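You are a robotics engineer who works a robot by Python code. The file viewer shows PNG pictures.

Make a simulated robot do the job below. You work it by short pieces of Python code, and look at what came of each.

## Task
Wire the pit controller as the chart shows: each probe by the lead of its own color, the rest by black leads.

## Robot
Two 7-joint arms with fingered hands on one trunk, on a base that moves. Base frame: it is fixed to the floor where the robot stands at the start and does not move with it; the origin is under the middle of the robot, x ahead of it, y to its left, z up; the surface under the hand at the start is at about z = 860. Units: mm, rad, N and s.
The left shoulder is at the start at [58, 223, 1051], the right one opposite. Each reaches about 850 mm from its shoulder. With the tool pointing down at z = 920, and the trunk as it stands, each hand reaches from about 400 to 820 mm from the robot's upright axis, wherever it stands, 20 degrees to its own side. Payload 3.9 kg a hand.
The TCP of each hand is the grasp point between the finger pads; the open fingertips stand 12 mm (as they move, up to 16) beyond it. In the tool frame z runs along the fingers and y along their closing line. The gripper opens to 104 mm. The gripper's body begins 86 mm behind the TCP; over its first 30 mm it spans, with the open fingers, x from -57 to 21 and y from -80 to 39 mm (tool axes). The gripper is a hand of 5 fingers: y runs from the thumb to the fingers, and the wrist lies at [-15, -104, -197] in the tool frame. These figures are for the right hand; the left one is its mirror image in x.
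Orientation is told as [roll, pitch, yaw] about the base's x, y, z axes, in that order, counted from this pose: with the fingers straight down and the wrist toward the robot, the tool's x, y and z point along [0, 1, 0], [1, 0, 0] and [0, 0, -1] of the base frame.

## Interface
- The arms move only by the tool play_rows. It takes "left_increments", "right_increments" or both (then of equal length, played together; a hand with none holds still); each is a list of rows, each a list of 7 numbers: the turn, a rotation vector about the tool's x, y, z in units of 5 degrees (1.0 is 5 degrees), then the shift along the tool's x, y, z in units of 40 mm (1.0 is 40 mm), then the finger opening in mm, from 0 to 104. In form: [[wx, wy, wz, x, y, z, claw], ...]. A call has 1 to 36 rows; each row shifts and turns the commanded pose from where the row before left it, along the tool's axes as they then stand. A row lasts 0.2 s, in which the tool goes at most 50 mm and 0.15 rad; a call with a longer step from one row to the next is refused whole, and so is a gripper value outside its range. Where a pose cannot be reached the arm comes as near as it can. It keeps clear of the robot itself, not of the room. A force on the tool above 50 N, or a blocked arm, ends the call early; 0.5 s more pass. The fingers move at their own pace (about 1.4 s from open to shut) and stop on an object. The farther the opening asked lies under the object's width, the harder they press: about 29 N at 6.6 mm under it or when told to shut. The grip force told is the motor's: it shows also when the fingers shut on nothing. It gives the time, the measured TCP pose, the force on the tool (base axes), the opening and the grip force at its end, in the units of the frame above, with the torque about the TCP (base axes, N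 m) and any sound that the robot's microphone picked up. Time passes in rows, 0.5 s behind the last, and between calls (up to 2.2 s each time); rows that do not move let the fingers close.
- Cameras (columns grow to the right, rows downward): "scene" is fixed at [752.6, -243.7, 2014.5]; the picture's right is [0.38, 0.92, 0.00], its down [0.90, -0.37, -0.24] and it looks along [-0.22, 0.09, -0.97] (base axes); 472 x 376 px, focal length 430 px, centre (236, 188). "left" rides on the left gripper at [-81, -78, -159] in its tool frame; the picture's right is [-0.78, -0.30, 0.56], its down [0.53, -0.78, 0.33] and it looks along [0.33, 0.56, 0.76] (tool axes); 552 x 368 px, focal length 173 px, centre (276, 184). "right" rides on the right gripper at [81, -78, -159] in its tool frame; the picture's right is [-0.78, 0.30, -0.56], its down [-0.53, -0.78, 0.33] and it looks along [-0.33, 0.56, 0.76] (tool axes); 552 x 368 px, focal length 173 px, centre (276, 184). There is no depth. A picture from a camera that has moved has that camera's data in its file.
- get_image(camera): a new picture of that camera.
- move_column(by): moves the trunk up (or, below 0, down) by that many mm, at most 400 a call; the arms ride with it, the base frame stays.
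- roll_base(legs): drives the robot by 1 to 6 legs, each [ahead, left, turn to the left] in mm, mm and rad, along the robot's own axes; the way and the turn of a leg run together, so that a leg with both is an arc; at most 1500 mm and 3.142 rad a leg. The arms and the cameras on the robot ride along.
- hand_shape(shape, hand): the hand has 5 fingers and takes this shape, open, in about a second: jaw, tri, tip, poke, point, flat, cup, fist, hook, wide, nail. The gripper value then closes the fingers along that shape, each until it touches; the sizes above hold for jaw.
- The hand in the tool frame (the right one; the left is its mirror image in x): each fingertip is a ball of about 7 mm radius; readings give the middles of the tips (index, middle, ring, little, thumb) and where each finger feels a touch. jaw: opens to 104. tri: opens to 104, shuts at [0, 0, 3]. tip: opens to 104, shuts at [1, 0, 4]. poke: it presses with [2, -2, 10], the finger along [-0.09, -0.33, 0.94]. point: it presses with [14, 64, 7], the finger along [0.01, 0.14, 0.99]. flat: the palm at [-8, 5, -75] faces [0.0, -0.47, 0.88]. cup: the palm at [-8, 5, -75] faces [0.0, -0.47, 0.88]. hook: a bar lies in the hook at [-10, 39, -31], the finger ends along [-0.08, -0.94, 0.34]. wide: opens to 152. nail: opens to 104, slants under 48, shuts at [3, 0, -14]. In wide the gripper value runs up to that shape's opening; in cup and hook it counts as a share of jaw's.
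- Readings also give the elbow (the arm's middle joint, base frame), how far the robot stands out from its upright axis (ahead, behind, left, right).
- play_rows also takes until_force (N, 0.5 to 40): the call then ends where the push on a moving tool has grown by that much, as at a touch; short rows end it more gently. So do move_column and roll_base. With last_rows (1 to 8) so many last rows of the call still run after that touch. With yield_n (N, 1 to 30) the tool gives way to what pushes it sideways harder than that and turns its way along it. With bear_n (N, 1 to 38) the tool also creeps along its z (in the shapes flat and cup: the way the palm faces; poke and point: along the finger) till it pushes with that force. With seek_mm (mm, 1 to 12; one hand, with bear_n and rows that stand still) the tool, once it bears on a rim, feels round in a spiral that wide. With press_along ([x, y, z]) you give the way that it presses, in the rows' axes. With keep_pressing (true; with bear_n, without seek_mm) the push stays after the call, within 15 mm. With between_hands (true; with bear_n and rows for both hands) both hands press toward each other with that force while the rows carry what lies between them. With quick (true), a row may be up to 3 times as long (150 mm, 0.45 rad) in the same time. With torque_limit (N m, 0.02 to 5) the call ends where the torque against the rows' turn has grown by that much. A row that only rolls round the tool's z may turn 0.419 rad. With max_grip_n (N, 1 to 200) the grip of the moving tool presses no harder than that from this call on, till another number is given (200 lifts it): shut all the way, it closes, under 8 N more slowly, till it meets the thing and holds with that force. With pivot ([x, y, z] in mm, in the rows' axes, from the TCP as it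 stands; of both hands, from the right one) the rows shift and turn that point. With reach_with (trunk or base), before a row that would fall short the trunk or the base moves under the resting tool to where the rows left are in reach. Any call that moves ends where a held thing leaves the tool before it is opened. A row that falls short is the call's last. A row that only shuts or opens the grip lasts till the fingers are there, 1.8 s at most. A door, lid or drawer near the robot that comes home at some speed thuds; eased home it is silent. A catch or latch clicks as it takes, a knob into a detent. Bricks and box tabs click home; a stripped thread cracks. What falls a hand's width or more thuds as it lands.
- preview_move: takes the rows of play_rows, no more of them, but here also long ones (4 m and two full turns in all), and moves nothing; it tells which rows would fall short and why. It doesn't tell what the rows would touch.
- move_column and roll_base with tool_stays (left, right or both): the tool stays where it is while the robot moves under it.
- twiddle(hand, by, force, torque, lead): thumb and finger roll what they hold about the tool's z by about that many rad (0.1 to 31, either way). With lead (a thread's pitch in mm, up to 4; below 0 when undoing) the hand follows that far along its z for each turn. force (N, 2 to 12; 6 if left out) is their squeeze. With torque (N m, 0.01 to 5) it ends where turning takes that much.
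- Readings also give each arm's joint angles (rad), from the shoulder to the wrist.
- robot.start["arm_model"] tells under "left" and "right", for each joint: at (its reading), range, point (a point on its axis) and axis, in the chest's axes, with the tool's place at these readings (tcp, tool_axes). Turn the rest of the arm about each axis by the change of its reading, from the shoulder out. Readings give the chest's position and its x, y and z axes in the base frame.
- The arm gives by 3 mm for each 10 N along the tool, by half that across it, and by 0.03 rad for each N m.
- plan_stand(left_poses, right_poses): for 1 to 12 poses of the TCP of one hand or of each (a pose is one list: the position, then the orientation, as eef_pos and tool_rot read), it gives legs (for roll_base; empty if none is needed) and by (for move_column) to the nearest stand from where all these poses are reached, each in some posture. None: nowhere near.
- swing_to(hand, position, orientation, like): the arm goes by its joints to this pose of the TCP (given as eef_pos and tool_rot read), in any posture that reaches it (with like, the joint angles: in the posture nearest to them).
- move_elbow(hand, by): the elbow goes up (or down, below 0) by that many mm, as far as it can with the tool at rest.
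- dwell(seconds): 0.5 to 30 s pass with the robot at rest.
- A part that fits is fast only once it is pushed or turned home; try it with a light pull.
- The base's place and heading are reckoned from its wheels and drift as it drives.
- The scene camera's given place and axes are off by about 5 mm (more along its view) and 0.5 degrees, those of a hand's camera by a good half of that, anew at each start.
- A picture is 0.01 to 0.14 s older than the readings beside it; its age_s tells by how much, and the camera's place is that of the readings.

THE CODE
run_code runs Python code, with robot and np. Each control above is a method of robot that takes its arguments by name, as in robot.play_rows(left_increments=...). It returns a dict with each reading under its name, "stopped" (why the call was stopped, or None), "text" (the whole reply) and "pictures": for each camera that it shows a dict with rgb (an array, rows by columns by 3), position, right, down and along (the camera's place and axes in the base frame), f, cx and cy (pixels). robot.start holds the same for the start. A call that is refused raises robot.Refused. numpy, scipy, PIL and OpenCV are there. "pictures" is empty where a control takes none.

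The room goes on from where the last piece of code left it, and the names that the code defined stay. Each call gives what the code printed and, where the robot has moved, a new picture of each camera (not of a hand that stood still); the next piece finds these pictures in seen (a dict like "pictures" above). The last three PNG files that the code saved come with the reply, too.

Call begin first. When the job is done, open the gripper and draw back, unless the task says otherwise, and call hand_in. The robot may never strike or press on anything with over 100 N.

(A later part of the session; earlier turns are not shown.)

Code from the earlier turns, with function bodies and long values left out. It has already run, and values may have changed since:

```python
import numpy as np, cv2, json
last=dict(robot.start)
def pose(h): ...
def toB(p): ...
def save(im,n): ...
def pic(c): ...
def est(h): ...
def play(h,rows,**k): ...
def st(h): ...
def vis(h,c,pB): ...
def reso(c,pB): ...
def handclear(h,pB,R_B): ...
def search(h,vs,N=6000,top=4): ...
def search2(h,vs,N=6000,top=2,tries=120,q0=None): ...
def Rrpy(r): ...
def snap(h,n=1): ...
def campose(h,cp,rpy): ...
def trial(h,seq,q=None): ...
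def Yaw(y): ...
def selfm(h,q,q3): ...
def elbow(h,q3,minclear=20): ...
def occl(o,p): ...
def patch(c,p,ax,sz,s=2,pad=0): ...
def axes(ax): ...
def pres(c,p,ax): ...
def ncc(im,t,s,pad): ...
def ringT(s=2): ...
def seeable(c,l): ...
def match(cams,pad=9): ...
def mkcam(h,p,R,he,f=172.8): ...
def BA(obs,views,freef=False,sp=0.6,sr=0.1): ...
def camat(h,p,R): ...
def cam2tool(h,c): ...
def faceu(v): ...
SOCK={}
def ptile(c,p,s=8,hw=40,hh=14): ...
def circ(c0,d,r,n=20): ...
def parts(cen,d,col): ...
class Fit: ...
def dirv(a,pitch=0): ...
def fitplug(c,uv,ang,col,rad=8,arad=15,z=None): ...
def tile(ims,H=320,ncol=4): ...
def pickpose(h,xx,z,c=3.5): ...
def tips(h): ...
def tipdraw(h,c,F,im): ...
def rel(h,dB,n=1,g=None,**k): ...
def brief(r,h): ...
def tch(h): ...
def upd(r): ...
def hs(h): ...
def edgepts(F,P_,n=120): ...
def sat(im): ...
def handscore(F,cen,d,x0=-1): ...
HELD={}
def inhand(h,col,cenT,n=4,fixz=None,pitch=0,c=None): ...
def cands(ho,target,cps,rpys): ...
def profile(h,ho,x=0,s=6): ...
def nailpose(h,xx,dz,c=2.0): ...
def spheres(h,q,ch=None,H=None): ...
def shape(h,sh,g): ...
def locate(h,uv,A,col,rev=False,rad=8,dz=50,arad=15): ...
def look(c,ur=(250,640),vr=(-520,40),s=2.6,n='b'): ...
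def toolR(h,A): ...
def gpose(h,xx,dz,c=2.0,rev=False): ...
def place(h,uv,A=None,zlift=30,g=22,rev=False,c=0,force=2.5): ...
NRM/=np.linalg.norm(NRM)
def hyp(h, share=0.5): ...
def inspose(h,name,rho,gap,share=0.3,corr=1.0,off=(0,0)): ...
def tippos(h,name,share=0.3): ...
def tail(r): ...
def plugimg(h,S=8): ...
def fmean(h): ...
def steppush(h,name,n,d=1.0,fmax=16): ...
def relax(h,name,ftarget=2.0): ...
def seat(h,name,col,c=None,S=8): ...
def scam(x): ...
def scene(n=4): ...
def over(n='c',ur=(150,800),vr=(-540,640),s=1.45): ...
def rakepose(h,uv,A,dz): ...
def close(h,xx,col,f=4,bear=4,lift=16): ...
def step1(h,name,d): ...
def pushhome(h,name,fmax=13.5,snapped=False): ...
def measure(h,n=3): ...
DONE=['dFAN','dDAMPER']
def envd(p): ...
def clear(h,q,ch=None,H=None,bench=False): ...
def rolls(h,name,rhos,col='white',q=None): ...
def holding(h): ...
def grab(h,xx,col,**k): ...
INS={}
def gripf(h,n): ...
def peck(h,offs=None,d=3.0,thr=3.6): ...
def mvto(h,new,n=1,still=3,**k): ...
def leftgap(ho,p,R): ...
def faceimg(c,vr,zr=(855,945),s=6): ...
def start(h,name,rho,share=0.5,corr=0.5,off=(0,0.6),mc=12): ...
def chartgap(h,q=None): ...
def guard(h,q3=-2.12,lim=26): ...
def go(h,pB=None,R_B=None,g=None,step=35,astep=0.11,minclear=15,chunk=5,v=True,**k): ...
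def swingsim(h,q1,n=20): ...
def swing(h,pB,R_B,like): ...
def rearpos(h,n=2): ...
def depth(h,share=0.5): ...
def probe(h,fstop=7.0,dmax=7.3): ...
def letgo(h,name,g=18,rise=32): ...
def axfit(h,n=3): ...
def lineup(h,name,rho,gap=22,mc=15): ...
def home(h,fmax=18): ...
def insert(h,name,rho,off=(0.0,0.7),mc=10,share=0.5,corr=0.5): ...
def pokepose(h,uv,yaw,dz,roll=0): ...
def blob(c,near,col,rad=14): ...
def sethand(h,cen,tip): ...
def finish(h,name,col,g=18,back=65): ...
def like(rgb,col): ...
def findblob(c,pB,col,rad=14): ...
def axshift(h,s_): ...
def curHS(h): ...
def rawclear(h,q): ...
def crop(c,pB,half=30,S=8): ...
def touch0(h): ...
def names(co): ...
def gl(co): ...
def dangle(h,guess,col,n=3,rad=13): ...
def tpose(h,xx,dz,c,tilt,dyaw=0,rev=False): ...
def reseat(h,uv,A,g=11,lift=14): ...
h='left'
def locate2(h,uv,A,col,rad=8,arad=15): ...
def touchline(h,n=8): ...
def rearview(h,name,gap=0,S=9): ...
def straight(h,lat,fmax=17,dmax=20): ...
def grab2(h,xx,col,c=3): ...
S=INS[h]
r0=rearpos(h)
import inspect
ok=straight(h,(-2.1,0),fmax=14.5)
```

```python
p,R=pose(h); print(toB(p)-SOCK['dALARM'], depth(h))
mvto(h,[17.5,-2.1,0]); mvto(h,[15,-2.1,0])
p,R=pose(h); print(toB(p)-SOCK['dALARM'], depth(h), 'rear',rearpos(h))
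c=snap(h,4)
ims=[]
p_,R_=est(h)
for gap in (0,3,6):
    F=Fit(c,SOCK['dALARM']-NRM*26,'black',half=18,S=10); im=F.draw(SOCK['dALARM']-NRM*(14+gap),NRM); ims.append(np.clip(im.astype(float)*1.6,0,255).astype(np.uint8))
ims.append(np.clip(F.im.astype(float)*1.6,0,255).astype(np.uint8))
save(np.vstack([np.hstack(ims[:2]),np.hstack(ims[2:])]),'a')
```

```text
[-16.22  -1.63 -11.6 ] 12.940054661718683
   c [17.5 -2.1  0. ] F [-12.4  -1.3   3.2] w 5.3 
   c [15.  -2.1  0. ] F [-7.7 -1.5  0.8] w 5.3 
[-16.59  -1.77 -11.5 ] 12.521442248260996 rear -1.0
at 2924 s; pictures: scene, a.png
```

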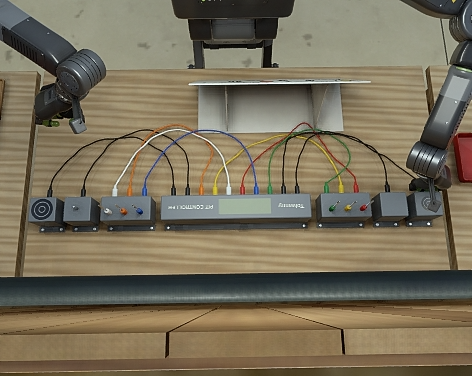

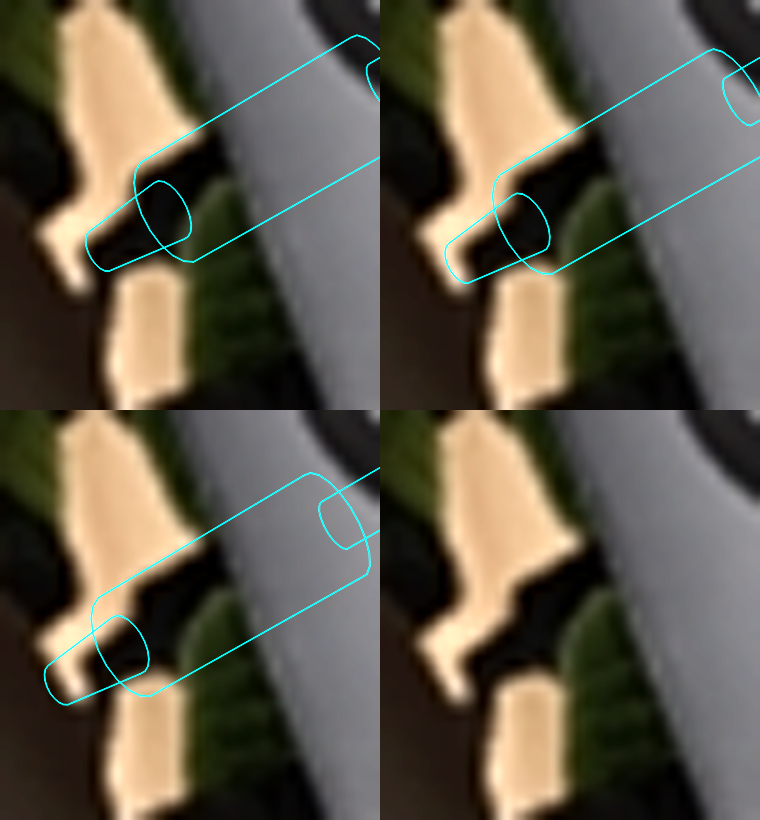

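```python
for c_ in ([17,-2.7,0.8],[18.5,-2.9,1.0],[18.5,-1.9,1.0],[18.5,-1.9,-0.3],[18.5,-2.9,-0.3]):
    mvto(h,c_); print([l for l in last['text'].split('\n') if 'hear' in l or 'sound' in l], (toB(pose(h)[0])-SOCK['dALARM']).round(2))
    if S['snap']: break
```

```text
c [17.  -2.7  0.8] F [-8.7 -0.3 -0.5] w 5.5 
[] [-16.61  -2.   -11.2 ]
   c [18.5 -2.9  1. ] F [-11.9  -1.5  -0.5] w 5.5 
[] [-16.47  -1.83 -11.2 ]
   c [18.5 -1.9  1. ] F [-12.1  -2.4   0.7] w 5.5 
[] [-16.41  -1.7  -11.3 ]
   c [18.5 -1.9 -0.3] F [-13.4  -1.4   2.6] w 5.3 
[] [-16.37  -1.79 -11.4 ]
   c [18.5 -2.9 -0.3] F [-11.7  -0.    2.7] w 5.3 
[] [-16.91  -1.25 -10.4 ]
at 2928 s; pictures: scene
```

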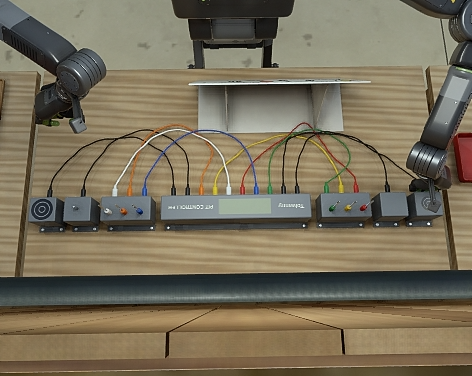

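```python
c0=18.5
while c0>2:
    c0-=2.0
    f=mvto(h,[c0,-2.5,0.6]); print('      ',(toB(pose(h)[0])-SOCK['dALARM']).round(2),last.get('left_touch'))
    if f[0]>4.5: break
def views(gaps=(0,2,4)):
    c=snap(h,4); ims=[]
    for gap in gaps:
        F=Fit(c,SOCK['dALARM']-NRM*26,'black',half=18,S=10); im=F.draw(SOCK['dALARM']-NRM*(14+gap),NRM); ims.append(np.clip(im.astype(float)*1.6,0,255).astype(np.uint8))
    ims.append(np.clip(F.im.astype(float)*1.6,0,255).astype(np.uint8))
    return np.vstack([np.hstack(ims[:2]),np.hstack(ims[2:])])
save(views(),'a')
```

```text
c [16.5 -2.5  0.6] F [-8.5 -0.7  0.6] w 5.0 
       [-17.    -1.29 -10.3 ] [[-0.7, 3.5, -8.7], None, None, None, [-2.2, -6.7, -10.5]]
   c [14.5 -2.5  0.6] F [-6.2 -0.2  0.1] w 5.0 
       [-17.34  -1.53 -10.1 ] [[-0.8, 4.3, -10.3], None, None, None, [-3.4, -6.9, -10.2]]
   c [12.5 -2.5  0.6] F [-2.5 -0.4 -0.1] w 5.0 
       [-16.7   -0.42  -9.8 ] [[-1.4, 3.8, -10.2], None, None, None, [-2.6, -7.4, -10.1]]
   c [10.5 -2.5  0.6] F [ 0.2 -0.8  0.6] w 5.0 
       [-17.    -1.83 -10.4 ] [[-0.7, 4.1, -9.7], None, None, None, [-3.9, -7.2, -9.1]]
   c [ 8.5 -2.5  0.6] F [ 3.6 -0.6  1.3] w 5.0 
       [-17.34  -2.07 -10.6 ] [[-2.5, 4.3, -9.9], None, None, None, [-3.4, -6.7, -10.2]]
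   c [ 6.5 -2.5  0.6] F [5.9 0.  1.4] w 5.4 
       [-19.49  -2.6  -12.  ] [[-2.4, 4.3, -10.6], None, None, None, [-3.7, -6.8, -10.4]]
at 2934 s; pictures: scene, a.png
```

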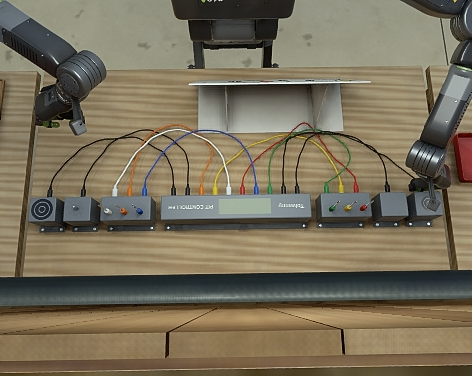

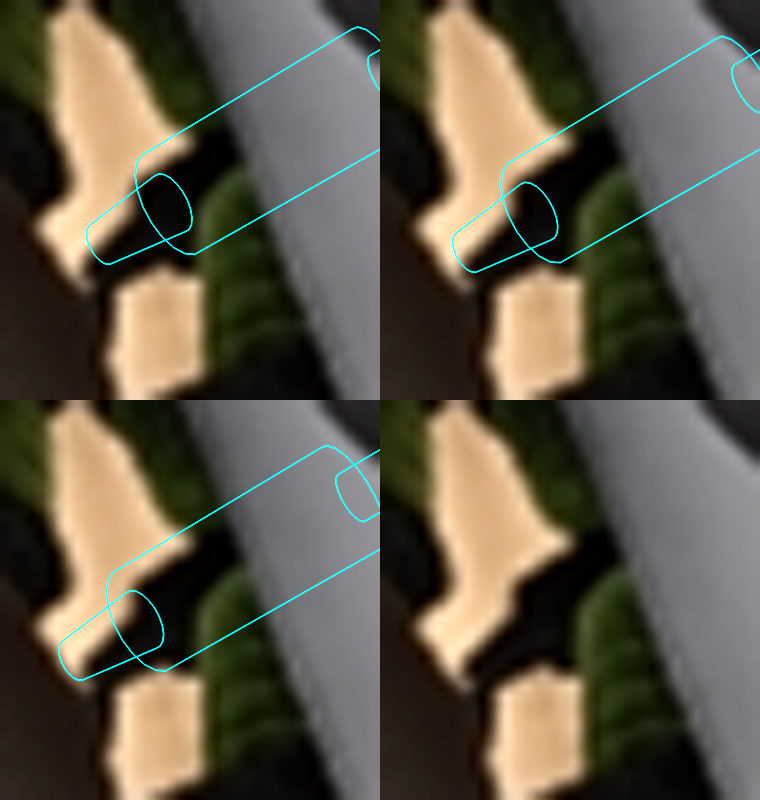

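```python
for c0 in (5.0,3.5):
    f=mvto(h,[c0,-2.2,0.6]); print('      ',(toB(pose(h)[0])-SOCK['dALARM']).round(2),last.get('left_touch'))
save(views(),'a')
```

```text
c [ 5.  -2.2  0.6] F [9.3 0.2 0.6] w 5.4 
       [-19.85  -2.52 -11.7 ] [[-2.2, 3.7, -9.1], None, None, None, [-4.0, -7.5, -10.5]]
   c [ 3.5 -2.2  0.6] F [10.6  1.   0.4] w 5.3 
       [-20.12  -1.56 -10.1 ] [[-2.0, 4.5, -11.9], None, None, None, [-4.5, -6.8, -11.8]]
at 2935 s; pictures: scene, a.png
```

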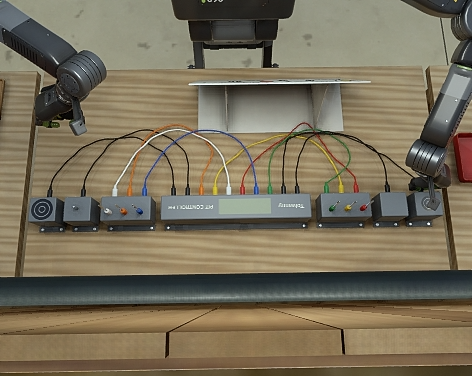

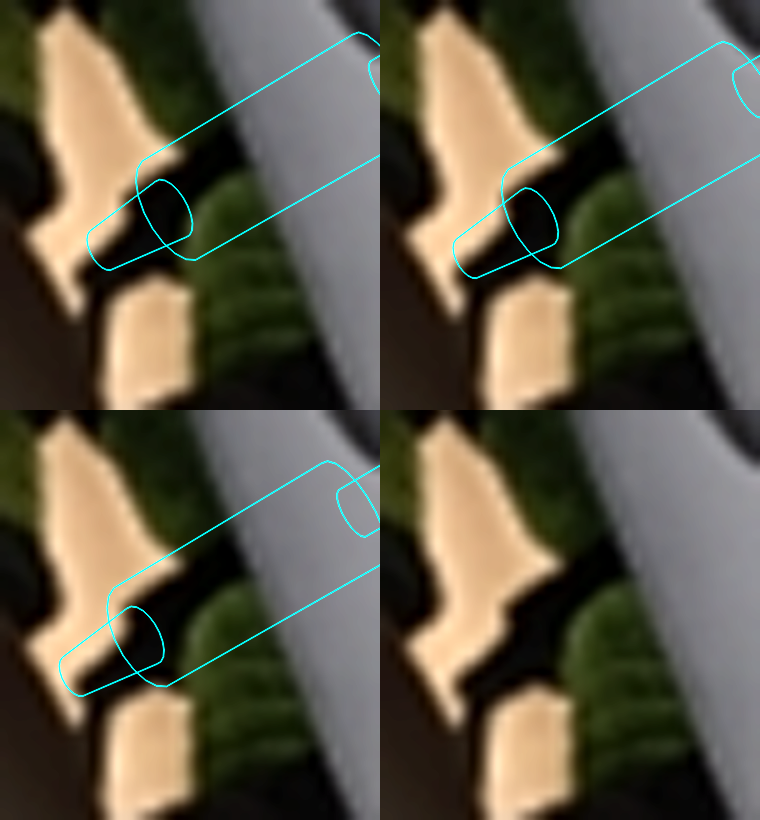

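```python
print(last['left_fingertips'])
for c0 in (6,8,10,12,13.5,15,16.5,18):
    f=mvto(h,[c0,-2.2,0.6]); print('      ',(toB(pose(h)[0])-SOCK['dALARM']).round(2),last['left_fingertips'][0],last['left_fingertips'][4])
    if f[0]<-13: break
save(views(),'a')
```

```text
[[-3.8, 8.2, -14.5], [7.4, -3.5, -58.7], [24.7, -4.0, -64.9], [36.6, -6.0, -71.5], [-5.1, -11.9, -15.5]]
   c [ 6.  -2.2  0.6] F [5.6 0.5 0.5] w 5.2 
       [-19.95  -1.17 -10.4 ] [-3.8, 8.2, -14.5] [-5.1, -11.9, -15.5]
   c [ 8.  -2.2  0.6] F [2.4 1.  0.8] w 4.6 
       [-19.42  -1.17 -11.  ] [-3.8, 8.2, -14.5] [-2.8, -11.5, -15.1]
   c [10.  -2.2  0.6] F [0.6 1.6 0.8] w 4.6 
       [-19.01  -1.12 -10.9 ] [-3.7, 9.2, -14.1] [-2.8, -11.5, -15.1]
   c [12.  -2.2  0.6] F [-2.2  1.7  0.1] w 4.5 
       [-18.5    0.59 -10.2 ] [-3.7, 9.2, -14.1] [-2.2, -12.5, -14.8]
   c [13.5 -2.2  0.6] F [-3.9  2.1  1.8] w 4.5 
       [-16.79   0.62 -11.1 ] [-3.7, 9.2, -14.1] [-1.4, -11.0, -15.9]
   c [15.  -2.2  0.6] F [-5.   2.4  1.3] w 4.7 
       [-17.48   0.46 -10.8 ] [-3.7, 9.2, -14.1] [-0.6, -10.8, -14.9]
   c [16.5 -2.2  0.6] F [-7.9  1.3  0.4] w 4.7 
       [-17.46   0.68 -10.6 ] [-3.7, 9.2, -14.1] [-0.6, -10.8, -14.9]
   c [18.  -2.2  0.6] F [-9.   1.3  1.4] w 4.8 
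       [-16.75   0.53 -11.  ] [-3.7, 9.2, -14.1] [-0.6, -10.8, -14.9]
at 2943 s; pictures: scene, left, a.png
```

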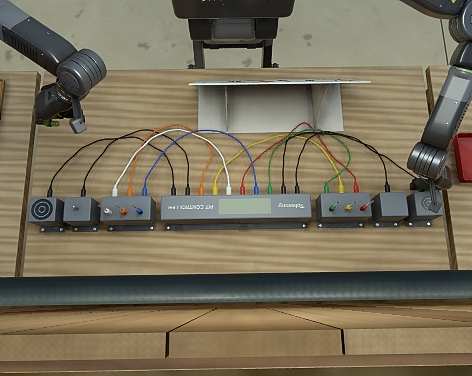

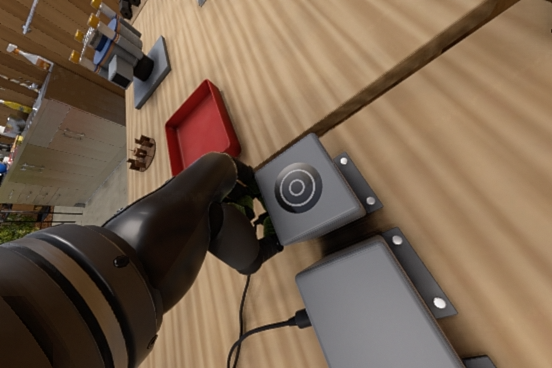

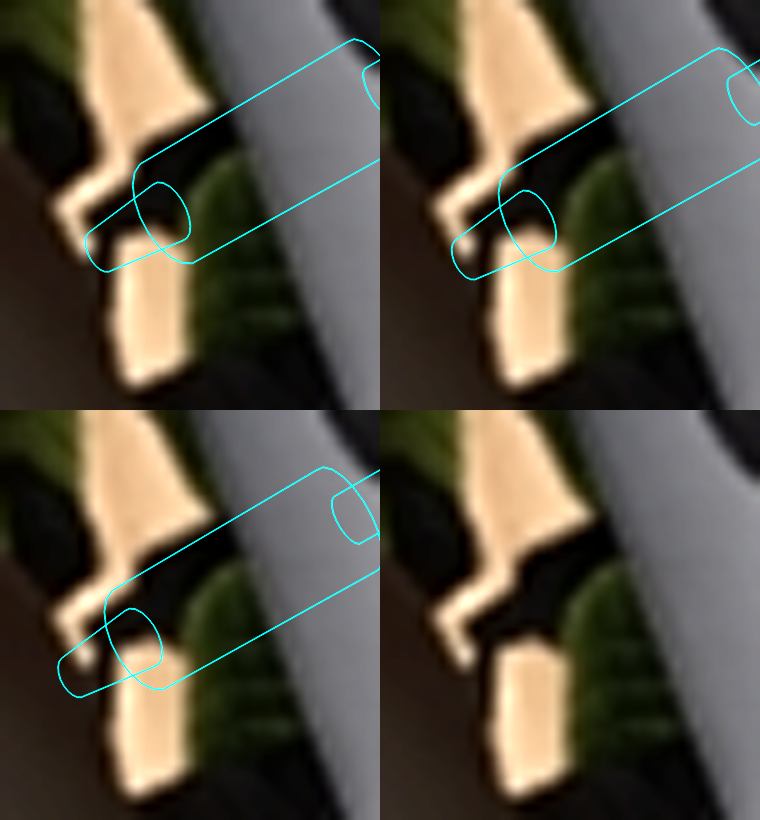

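```python
for c_ in ([16,-3.5,0.6],[17,-4.3,0.6],[18.5,-4.3,0.6],[20,-4.3,0.6],[21,-4.3,0.6]):
    f=mvto(h,c_); print('      ',(toB(pose(h)[0])-SOCK['dALARM']).round(2),last['left_fingertips'][0],last['left_fingertips'][4])
    if f[0]<-13.5: break
save(views(),'a'); print(S['snap'])
```

```text
c [16.  -3.5  0.6] F [-6.9  2.2  1. ] w 4.8 
       [-17.13  -0.16 -11.1 ] [-3.7, 9.2, -14.1] [-0.6, -10.8, -14.9]
   c [17.  -4.3  0.6] F [-7.8  2.8  1.4] w 4.8 
       [-17.09  -0.25 -11.1 ] [-3.7, 9.2, -14.1] [-0.6, -10.8, -14.9]
   c [18.5 -4.3  0.6] F [-9.3  2.6  1.1] w 4.8 
       [-15.62   0.12 -10.7 ] [-3.7, 9.2, -14.1] [-0.6, -10.8, -14.9]
   c [20.  -4.3  0.6] F [-11.2   2.2   2. ] w 4.9 
       [-15.79  -0.27 -10.1 ] [-3.7, 9.2, -14.1] [-2.4, -11.3, -15.2]
   c [21.  -4.3  0.6] F [-13.2   1.5   2.1] w 4.9 
       [-15.75  -0.37 -10.1 ] [-3.7, 9.2, -14.1] [-2.4, -11.3, -15.2]
False
at 2947 s; pictures: scene, a.png
```

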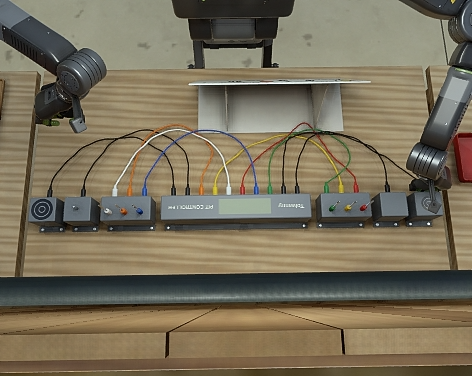

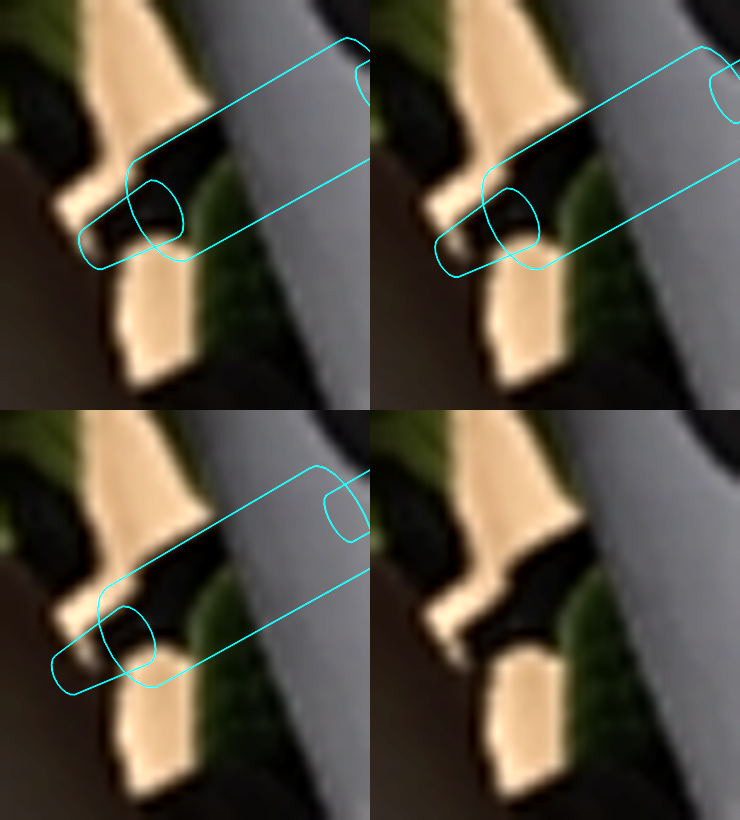

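```python
finish(h,'dALARM','black',g=18)
print(last['text'][:600])
```

```text
c [17.5 -4.3  0.6] F [-9.2  2.6  2. ] w 4.9 
   c [14.  -4.3  0.6] F [-4.2  3.2  1.4] w 4.9 
   c [11.9 -4.3  0.6] F [-0.8  1.8  0.7] w 4.9 
    tips [[-3.5, 17.3, -13.9], [-2.0, -16.8, -14.9]] touch None mean [-0.1  0.9  0.3] {}
l t=2954 [507.9 552.3 920. ] rpy [-0.6 10.2 90.8] F [-1.3 -0.2  0.7] w 19.1 gf 0.0 q [ 1.51  1.15 -1.95  1.51 -2.02  1.34 -1.03] (25.4, 'dev', 'f1') 
  seat dALARM gap 1.00 score 76.92 cam [ -2. -45. 204.]
time_s: 2955.3
left_eef_pos: [616.1, 348.6, 935.3]
left_tool_rot: [-0.015, 0.178, 1.206]
left_ft_force: [0.0, 1.0, 0.3]
left_ft_torque: [0.02, -0.04, 0.0]
left_gripper_width: 19.1
left_grasp_force: 0.1
left_shape: nail
left_fingertips: [[-3.5, 17.3, -13.9], [9.6, -3.7, -47.5], [24.6, -6.9, -55.3], [36.0, -7.9, -61.9], [-2.0, -16.8, -14.9]]
left_joint angles: [1.536, 1.342, -1.948, 1.782, -2.094, 1.407, -0.969]
left_elbow: [373.6, 485.5, 1267.6]
right_eef_pos: [225.5, -464.6, 1071.6]
right_tool_rot: [-0.003, 0.001, -1.864]
right_ft_force: [0.2, -0.7, -0.4]
right_ft_torque: [0.0, 0.0, -0.01]
rig
at 2955 s; pictures: scene, left, a.png
```

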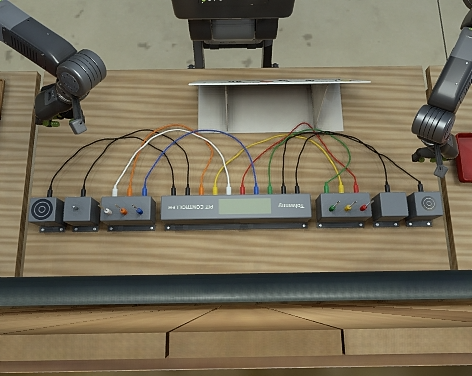

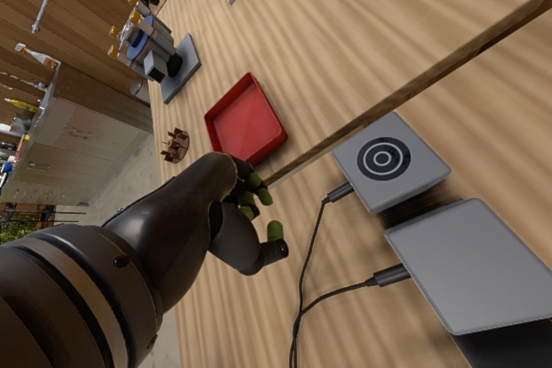

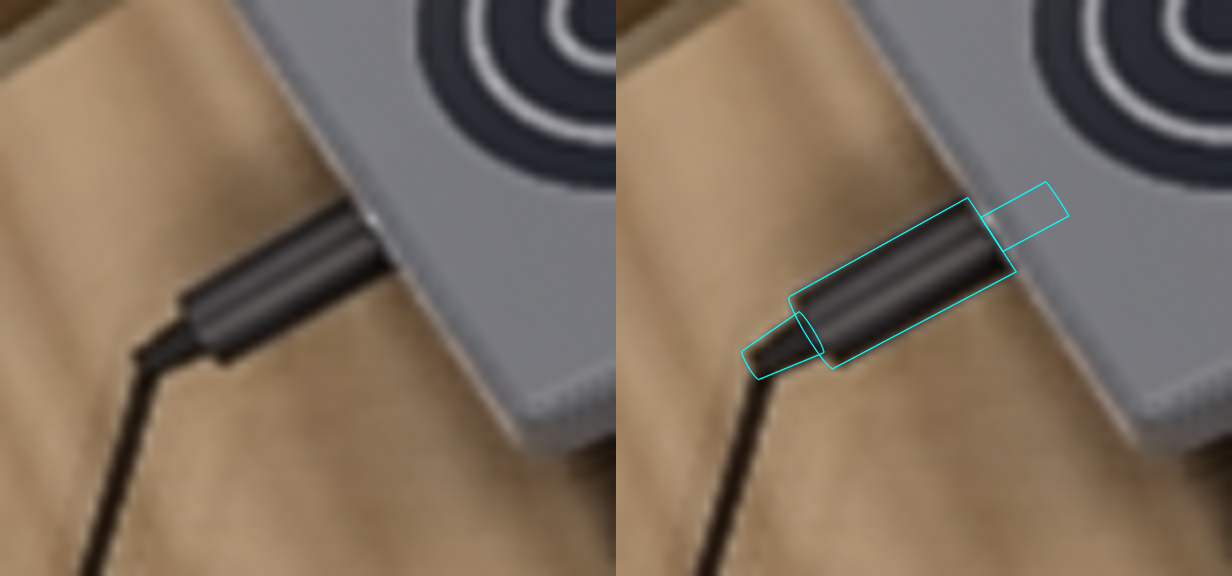

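```python
p0,R0_=est(h); print(p0)
def gapview(name,col,S_=16,half=24):
    c=snap(h,8); seat(h,name,col,c=c)
    F=Fit(c,SOCK[name]-NRM*14,col,half=half,S=S_); return F.im
go(h,p0+[-14,12,-10],R0_,step=25,v=False); a1=gapview('dALARM','black')
p1,_=est(h)
dv=SOCK['dPOWER']-SOCK['dALARM']
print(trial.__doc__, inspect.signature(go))
go(h,p1+dv,R0_,step=25); a2=gapview('dPOWER','black')
m=min(a1.shape[0],a2.shape[0]); save(np.clip(np.hstack([a1[:m],a2[:m]]).astype(float)*1.4,0,255).astype(np.uint8),'a')
```

```text
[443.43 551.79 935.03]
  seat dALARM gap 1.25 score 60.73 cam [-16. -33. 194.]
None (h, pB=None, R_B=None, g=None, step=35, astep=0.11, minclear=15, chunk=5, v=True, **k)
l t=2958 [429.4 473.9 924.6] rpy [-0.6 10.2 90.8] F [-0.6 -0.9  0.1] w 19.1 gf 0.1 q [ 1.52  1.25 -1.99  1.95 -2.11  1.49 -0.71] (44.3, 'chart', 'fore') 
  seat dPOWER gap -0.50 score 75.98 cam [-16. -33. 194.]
at 2958 s; pictures: scene, left, a.png
```

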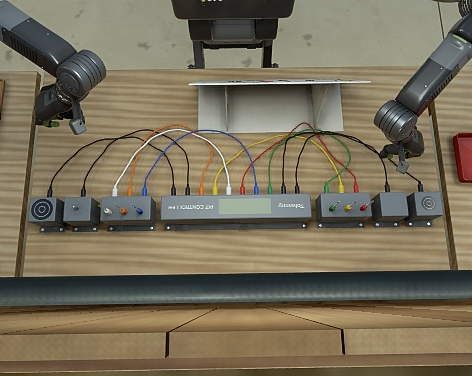

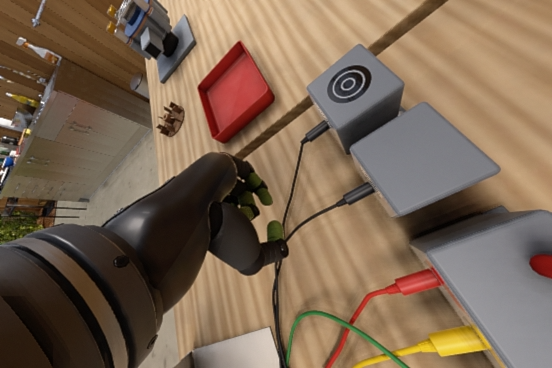

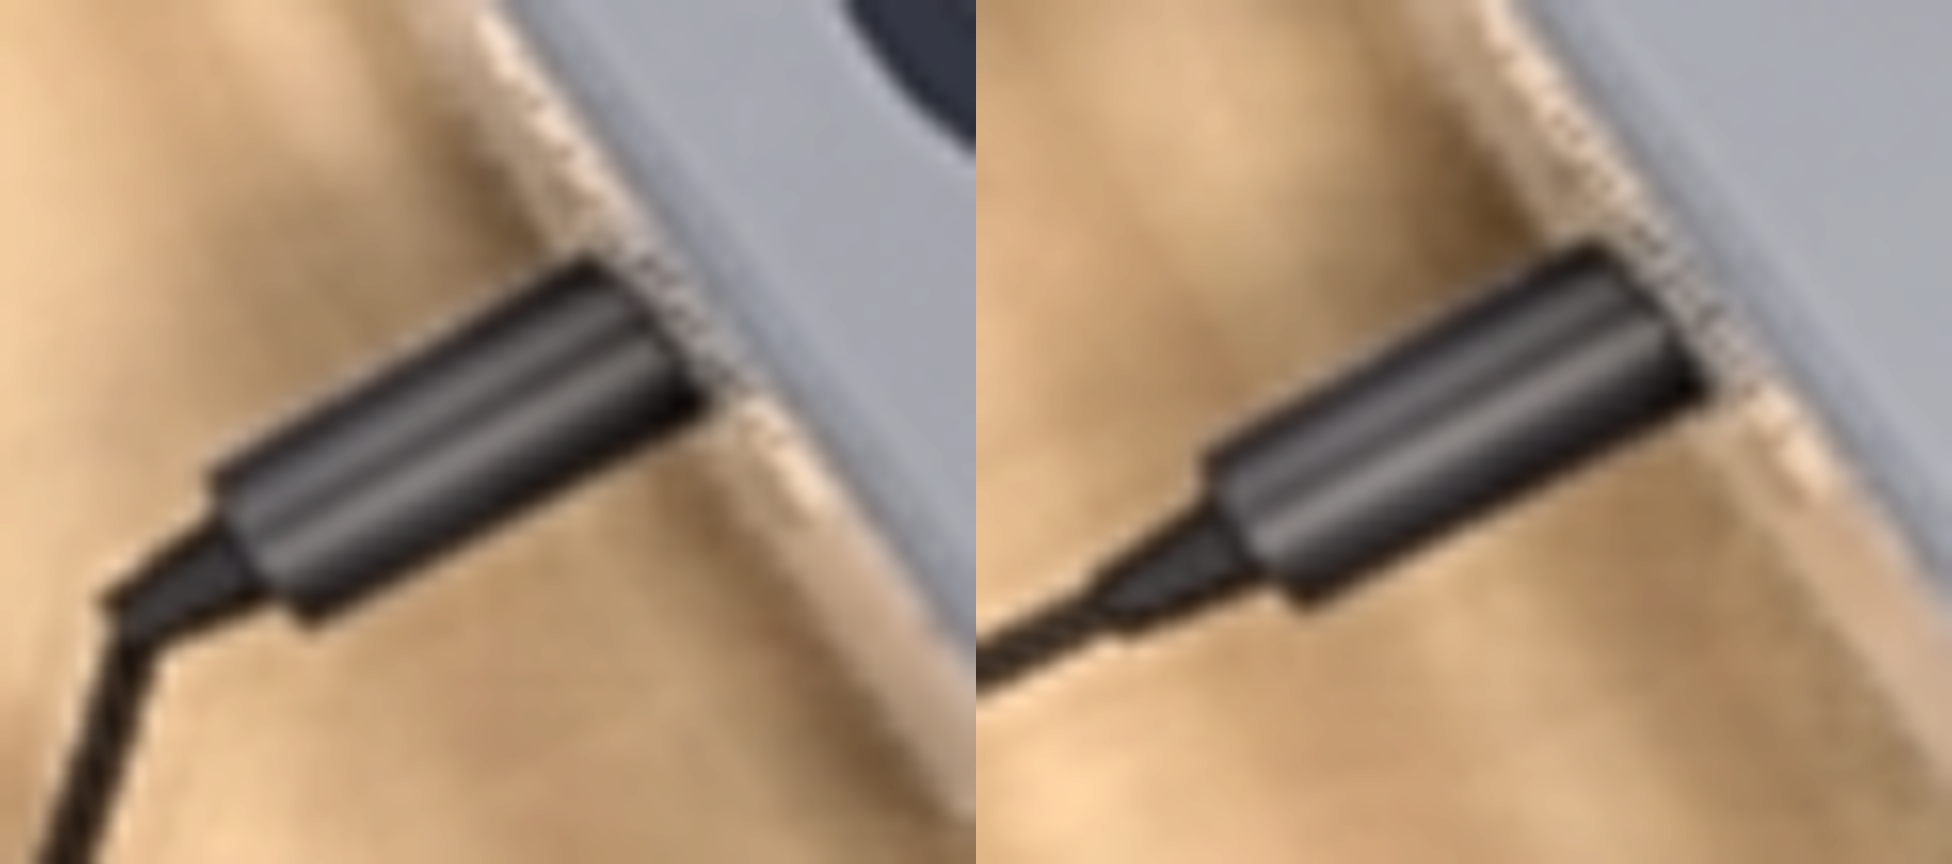

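```python
cenT=np.array([-7.5,-1.0,-14.3])
Rg=R0_.copy(); print(Rg.round(3))
pg=SOCK['dALARM']-NRM*14.5-Rg@cenT; print(pg)
zt=Rg[:,2]
go(h,pg-zt*34+[-50,0,10],Rg,g=22,step=25)
go(h,pg-zt*30,Rg,g=22,step=15)
```

```text
[[-1.   -0.01  0.01]
 [-0.02  0.98 -0.18]
 [-0.01 -0.18 -0.98]]
[506.08 547.35 885.76]
l t=2960 [455.5 554.8 929.2] rpy [-0.6 10.2 90.7] F [-0.8 -0.9  0.1] w 21.5 gf 0.1 q [ 1.53  1.31 -1.95  1.72 -2.08  1.38 -0.99] (59.1, 'plug', 'f0') 
l t=2962 [505.7 552.1 914.4] rpy [-0.8 10.2 90.8] F [-0.6  0.3 -0.9] w 21.5 gf 0.1 q [ 1.51  1.15 -1.97  1.52 -2.02  1.32 -1.01] (26.9, 'dev', 'f14')
at 2962 s; pictures: scene, left
```

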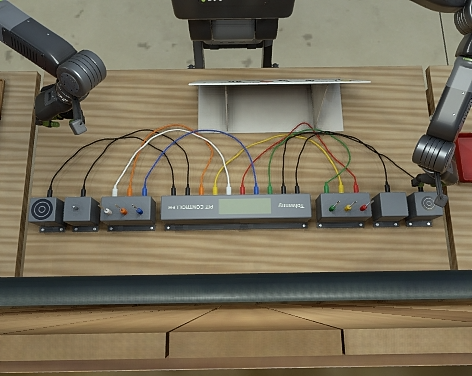

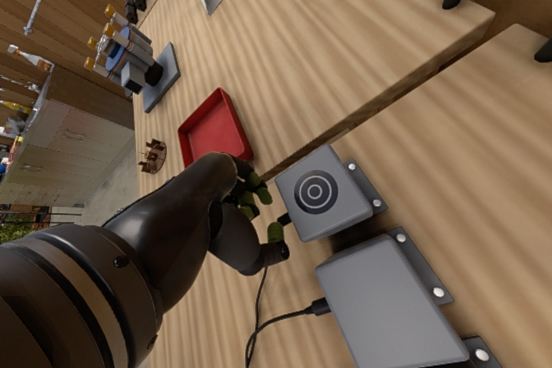

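```python
p,R=est(h)
r=rel(h,pg-p,n=4,until_force=4); print(r['stopped']); st(h); hs(h)
print((toB(pose(h)[0])-pg).round(1))
if not r['stopped']:
    play(h,[[0,0,0,0,0,0,13]]*2); hs(h)
    for i in range(2): r=play(h,[[0,0,0,0,0,0,0]]*3,max_grip_n=8); print(r.get('heard'))
    hs(h)
save(views(),'a')
```

```text
None
l t=2963 [506.  547.1 886.2] rpy [-0.8 10.2 90.8] F [ 0.2 -0.5  0.5] w 21.5 gf 0.0 q [ 1.45  1.11 -1.98  1.48 -2.04  1.26 -0.98] (13.7, 'plug', 'f0') 
    tips [[-3.3, 17.3, -14.1], [-2.3, -18.4, -15.8]] touch None mean None {}
[-0.  -0.3  1.4]
    tips [[-3.1, 14.7, -13.7], [-2.4, -15.2, -15.2]] touch None mean [-0.1 -0.2 -0. ] {}
None
None
    tips [[-3.7, 10.2, -14.4], [-3.2, -12.3, -15.9]] touch [[-2.5, 5.2, -10.7], None, None, None, [-2.7, -7.1, -13.4]] mean [-0.7  0.5  0.4] {}
at 2967 s; pictures: scene, left, a.png
```

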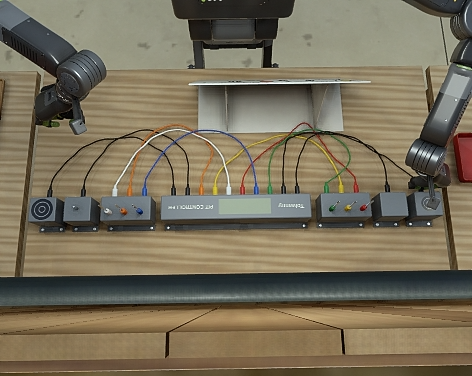

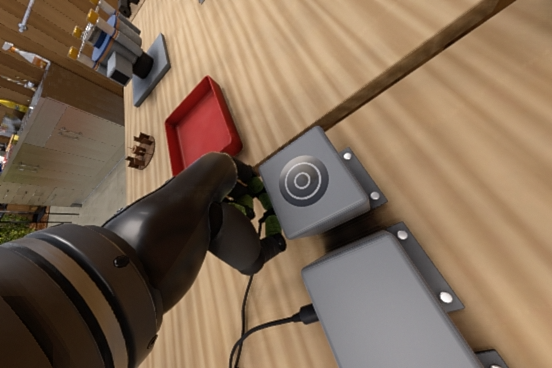

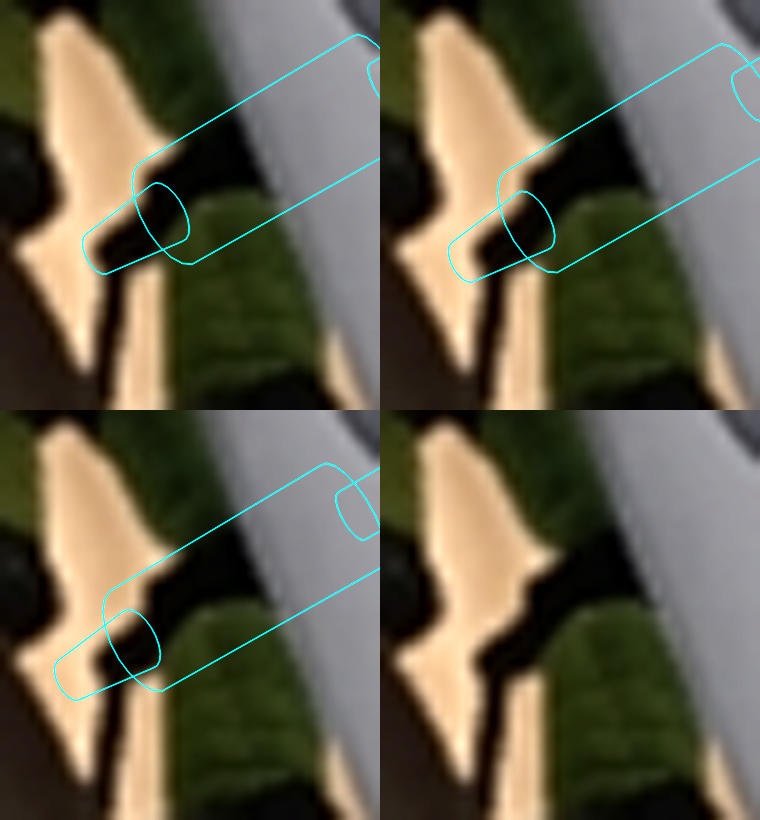

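```python
play(h,[[0,0,0,0,0,0,17]]*2); hs(h)
r=rel(h,zt*5.0+[0,-0.5,0],n=2,until_force=4); print(r['stopped']); st(h)
for i in range(2): r=play(h,[[0,0,0,0,0,0,0]]*3,max_grip_n=8); print(r.get('heard'))
hs(h); print((toB(pose(h)[0])-SOCK['dALARM']).round(1), last[h+'_gripper_width'])
```

```text
tips [[-3.3, 15.2, -13.2], [-2.3, -15.9, -15.3]] touch None mean [-0.   0.3  0.5] {}
None
l t=2969 [505.2 545.7 882.5] rpy [-0.9 10.2 90.8] F [ 0.2 -0.7 -0.7] w 16.8 gf 0.0 q [ 1.44  1.1  -1.98  1.48 -2.04  1.25 -0.97] (12.1, 'plug', 'f0') 
None
None
    tips [[-3.6, 9.4, -13.5], [-3.3, -11.7, -16.0]] touch [[-3.9, 4.4, -16.1], None, None, None, [-2.4, -7.1, -18.5]] mean [-0.6  0.4  0.1] {}
[-22.3  -3.2 -18.1] 6.5
at 2972 s; pictures: scene, left
```

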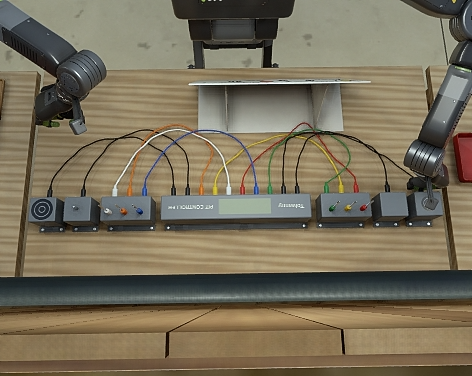

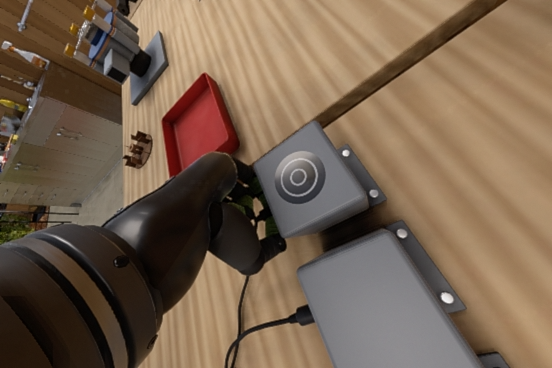

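```python
for n in (16,23):
    for i in range(2): r=play(h,[[0,0,0,0,0,0,0]],max_grip_n=n); print(r.get('heard'),end=' ')
hs(h)
INS[h]=S=dict(c=np.array([0.,0,0]),f0=np.zeros(3),snap=False,L=9.5,name='dALARM')
f=mvto(h,[0,0,0]); u0=(toB(pose(h)[0])-SOCK['dALARM'])[0]; print(u0)
c0=0
while c0>-14:
    c0-=1.5
    f=mvto(h,[c0,0,0]); d_=(toB(pose(h)[0])-SOCK['dALARM']); print('      ',d_.round(2),last['left_fingertips'][0],last['left_fingertips'][4],last.get('left_touch')[0])
    if f[0]>13 or d_[0]<u0-6: break
save(views(),'a')
```

```text
None None None None     tips [[-3.9, 7.1, -14.4], [-2.6, -10.0, -17.6]] touch [[-3.8, 4.9, -16.1], None, None, None, [-2.9, -6.0, -17.6]] mean [-1.2 -0.3 -0. ] {}
   c [0. 0. 0.] F [-0.9 -0.6  0.1] w 4.9 
-22.28210006864697
   c [-1.5  0.   0. ] F [ 1.7 -0.3  0.2] w 4.9 
       [-22.73  -3.13 -18.9 ] [-3.9, 7.1, -14.4] [-2.6, -10.0, -17.6] [-3.7, 4.9, -16.2]
   c [-3.  0.  0.] F [ 2.9 -0.4  0.4] w 4.9 
       [-22.95  -3.11 -19.  ] [-3.9, 7.1, -14.4] [-2.6, -10.0, -17.6] [-4.4, 5.6, -15.5]
   c [-4.5  0.   0. ] F [ 4.5 -0.3  0.1] w 4.9 
       [-23.64  -3.81 -17.9 ] [-3.9, 7.1, -14.4] [-3.8, -11.2, -16.6] [-3.3, 4.4, -16.3]
   c [-6.  0.  0.] F [ 6.8 -0.2  0. ] w 4.9 
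       [-23.94  -4.14 -17.8 ] [-3.9, 7.1, -14.4] [-4.3, -10.2, -15.4] [-3.9, 3.8, -16.2]
   c [-7.5  0.   0. ] F [9.9 0.5 0.3] w 4.6 
       [-24.1   -3.99 -18.5 ] [-3.9, 7.1, -14.4] [-4.3, -10.2, -15.4] [-4.3, 3.8, -15.7]
   c [-9.  0.  0.] F [ 9.6 -0.   0.1] w 4.6 
       [-25.2   -3.14 -16.5 ] [-3.9, 7.1, -14.4] [-4.3, -10.2, -15.4] [-4.0, 3.3, -15.9]
   c [-10.5   0.    0. ] F [10.1 -0.   0.1] w 4.6 
       [-27.71  -4.13 -18.6 ] [-3.9, 7.1, -14.4] [-4.3, -10.2, -15.4] [-4.1, 4.3, -16.3]
   c [-12.   0.   0.] F [2.1 0.1 0.3] w 5.1 pop
       [-32.53  -1.74 -18.7 ] [-4.0, 6.1, -15.0] [-1.9, -9.9, -15.6] [-4.1, 3.6, -17.1]
at 2982 s; pictures: scene, left, a.png
```

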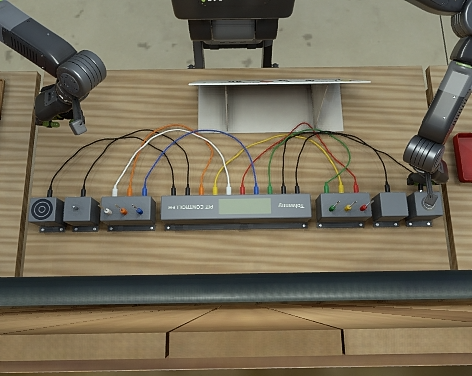

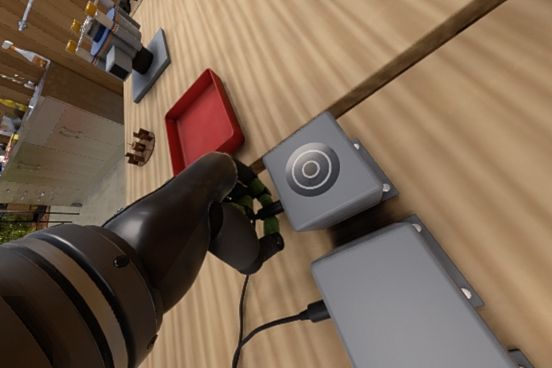

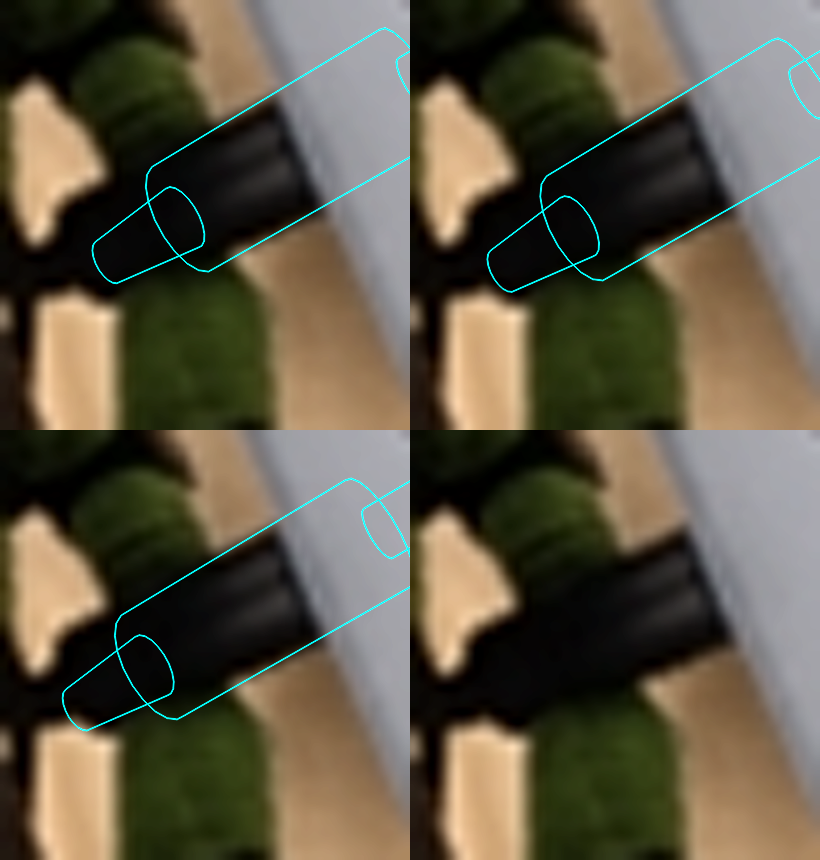

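```python
for c0 in (-10.5,-9,-7.5,-6):
    f=mvto(h,[c0,-0.4,0]); d_=(toB(pose(h)[0])-SOCK['dALARM']); print('      ',d_.round(2))
    if f[0]<-5: break
save(views((4,6,8)),'a')
```

```text
c [-10.5  -0.4   0. ] F [ 0.1 -0.3  0.1] w 5.1 
       [-32.29  -3.69 -18.4 ]
   c [-9.  -0.4  0. ] F [-0.3  0.  -0.1] w 5.2 
       [-30.42  -3.27 -19.4 ]
   c [-7.5 -0.4  0. ] F [-2.9  0.4 -0.2] w 5.2 
       [-31.24  -3.91 -19.  ]
   c [-6.  -0.4  0. ] F [-5.9  0.7 -0.1] w 5.2 
       [-30.92  -3.9  -18.7 ]
at 2986 s; pictures: scene, a.png
```

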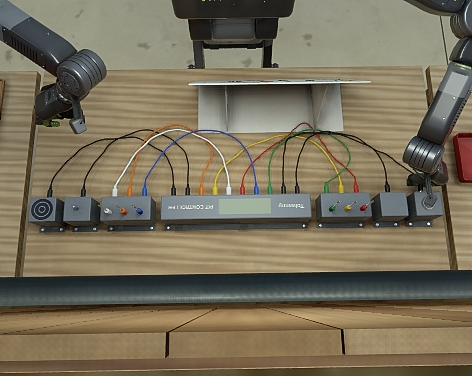

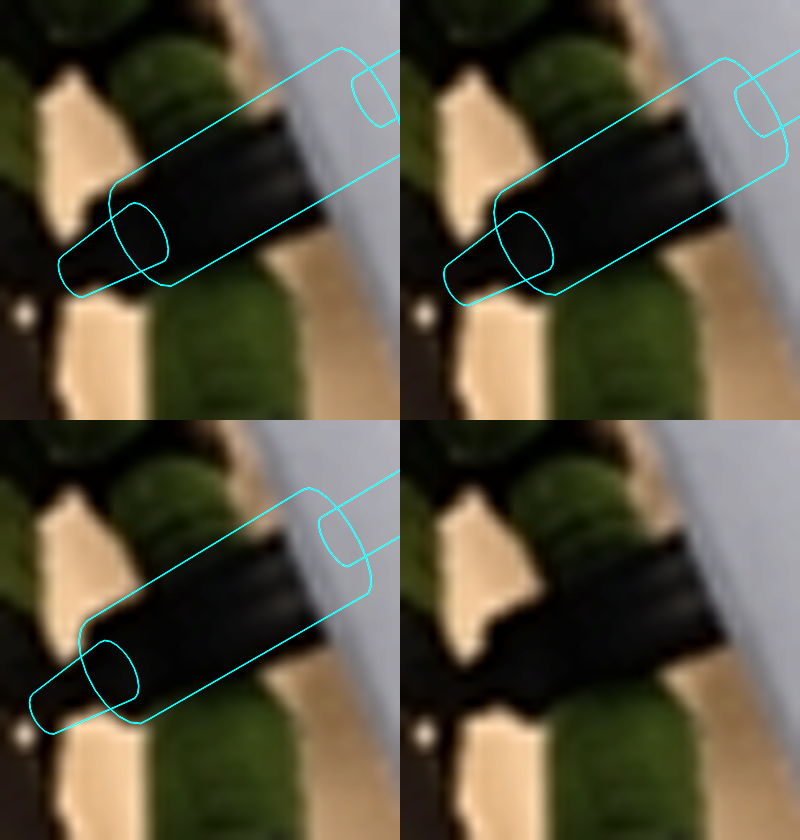

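```python
mvto(h,[-10,-0.4,0]); mvto(h,[-16,-0.4,0],n=2)
if 'dALARM' in DONE: DONE.remove('dALARM')
HELD[h]=dict(cen=np.array([-7.5,-2.0,-19.0]),d=np.array([-1,-0.13,0.])/np.hypot(1,.13),col='black')
gripf(h,14); hs(h)
mvto(h,[-30,-0.4,0],n=3)
measure(h)
```

```text
   c [-10.   -0.4   0. ] F [-1.9 -0.4 -0.2] w 5.1 
   c [-16.   -0.4   0. ] F [ 0.1  0.3 -0.1] w 5.1 
    tips [[-6.0, 7.8, -13.6], [-4.7, -9.9, -16.5]] touch [[-6.6, 4.1, -15.7], None, None, None, [-3.6, -5.9, -17.0]] mean [ 0.1  0.2 -0.3] {}
   c [-30.   -0.4   0. ] F [-0.3  0.  -0. ] w 4.4 
  inhand [ -6.95   0.43 -19.  ] yaw 4.2 tip [-30.39   2.15 -19.  ] score 1.46
  inhand [ -7.02   0.48 -19.  ] yaw 3.9 tip [-30.47   2.07 -19.  ] score 1.48
  inhand [ -7.03   0.41 -19.  ] yaw 4.1 tip [-30.47   2.08 -19.  ] score 1.47
  touch [[-4.1, 3.9, -16.3], [-3.8, -5.9, -17.5]] tips [[-3.8, 8.2, -13.4], [-3.2, -11.7, -16.1]] za -21.9 zb -16.0 -> [ -6.5   1.  -18.1]
at 2992 s; pictures: scene, left
```

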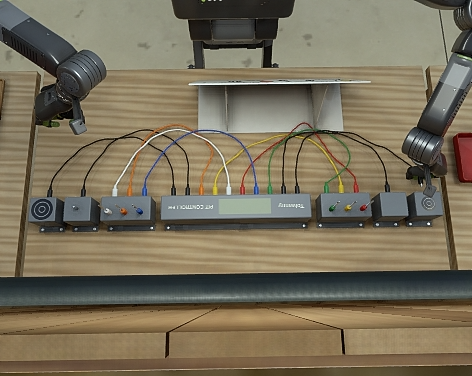

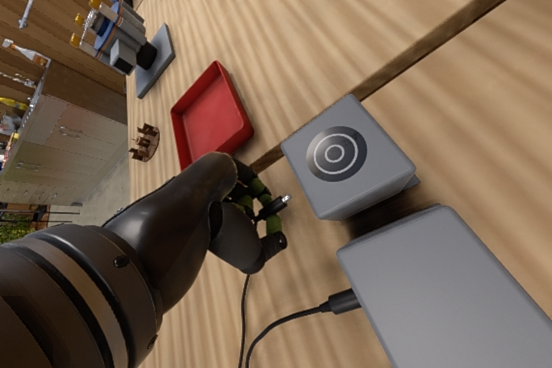

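```python
im=lineup(h,'dALARM',10); save(np.clip(im.astype(float)*1.4,0,255).astype(np.uint8),'a'); touchline(h); print(HELD[h])
```

```text
l t=2993 [475.5 543.8 881.7] rpy [ 0.1  9.9 89.8] F [ 0.1 -0.4 -1. ] w 4.4 gf 13.8 q [ 1.44  1.18 -1.98  1.59 -2.09  1.28 -0.94] (49.5, 'dev', 'f6') 
  inhand [ -8.03   1.13 -18.08] yaw -0.7 tip [-31.53   0.83 -18.08] score 1.44
  inhand [ -7.97   1.17 -18.08] yaw -1.1 tip [-31.46   0.71 -18.08] score 1.45
  inhand [ -8.14   1.11 -18.08] yaw -0.7 tip [-31.64   0.81 -18.08] score 1.44
  touch [[-4.0, 3.9, -16.2], [-3.0, -6.3, -17.2]] tips [[-3.8, 8.2, -13.4], [-3.4, -11.0, -16.3]] za -22.1 zb -15.9 -> [ -8.    1.1 -18.1]
  axial shift 0.25 cen [ -8.3   1.1 -18.1] tip [-31.8   0.8 -18.1]
  touch [[-3.9, 3.9, -15.6], [-3.1, -5.7, -17.2]] yaw by contacts -4.9
{'cen': array([ -8.3 ,   1.13, -18.09]), 'd': array([-1.  , -0.02,  0.  ]), 'tip': array([-31.8 ,   0.77, -18.09]), 'col': 'black'}
at 2997 s; pictures: scene, a.png
```

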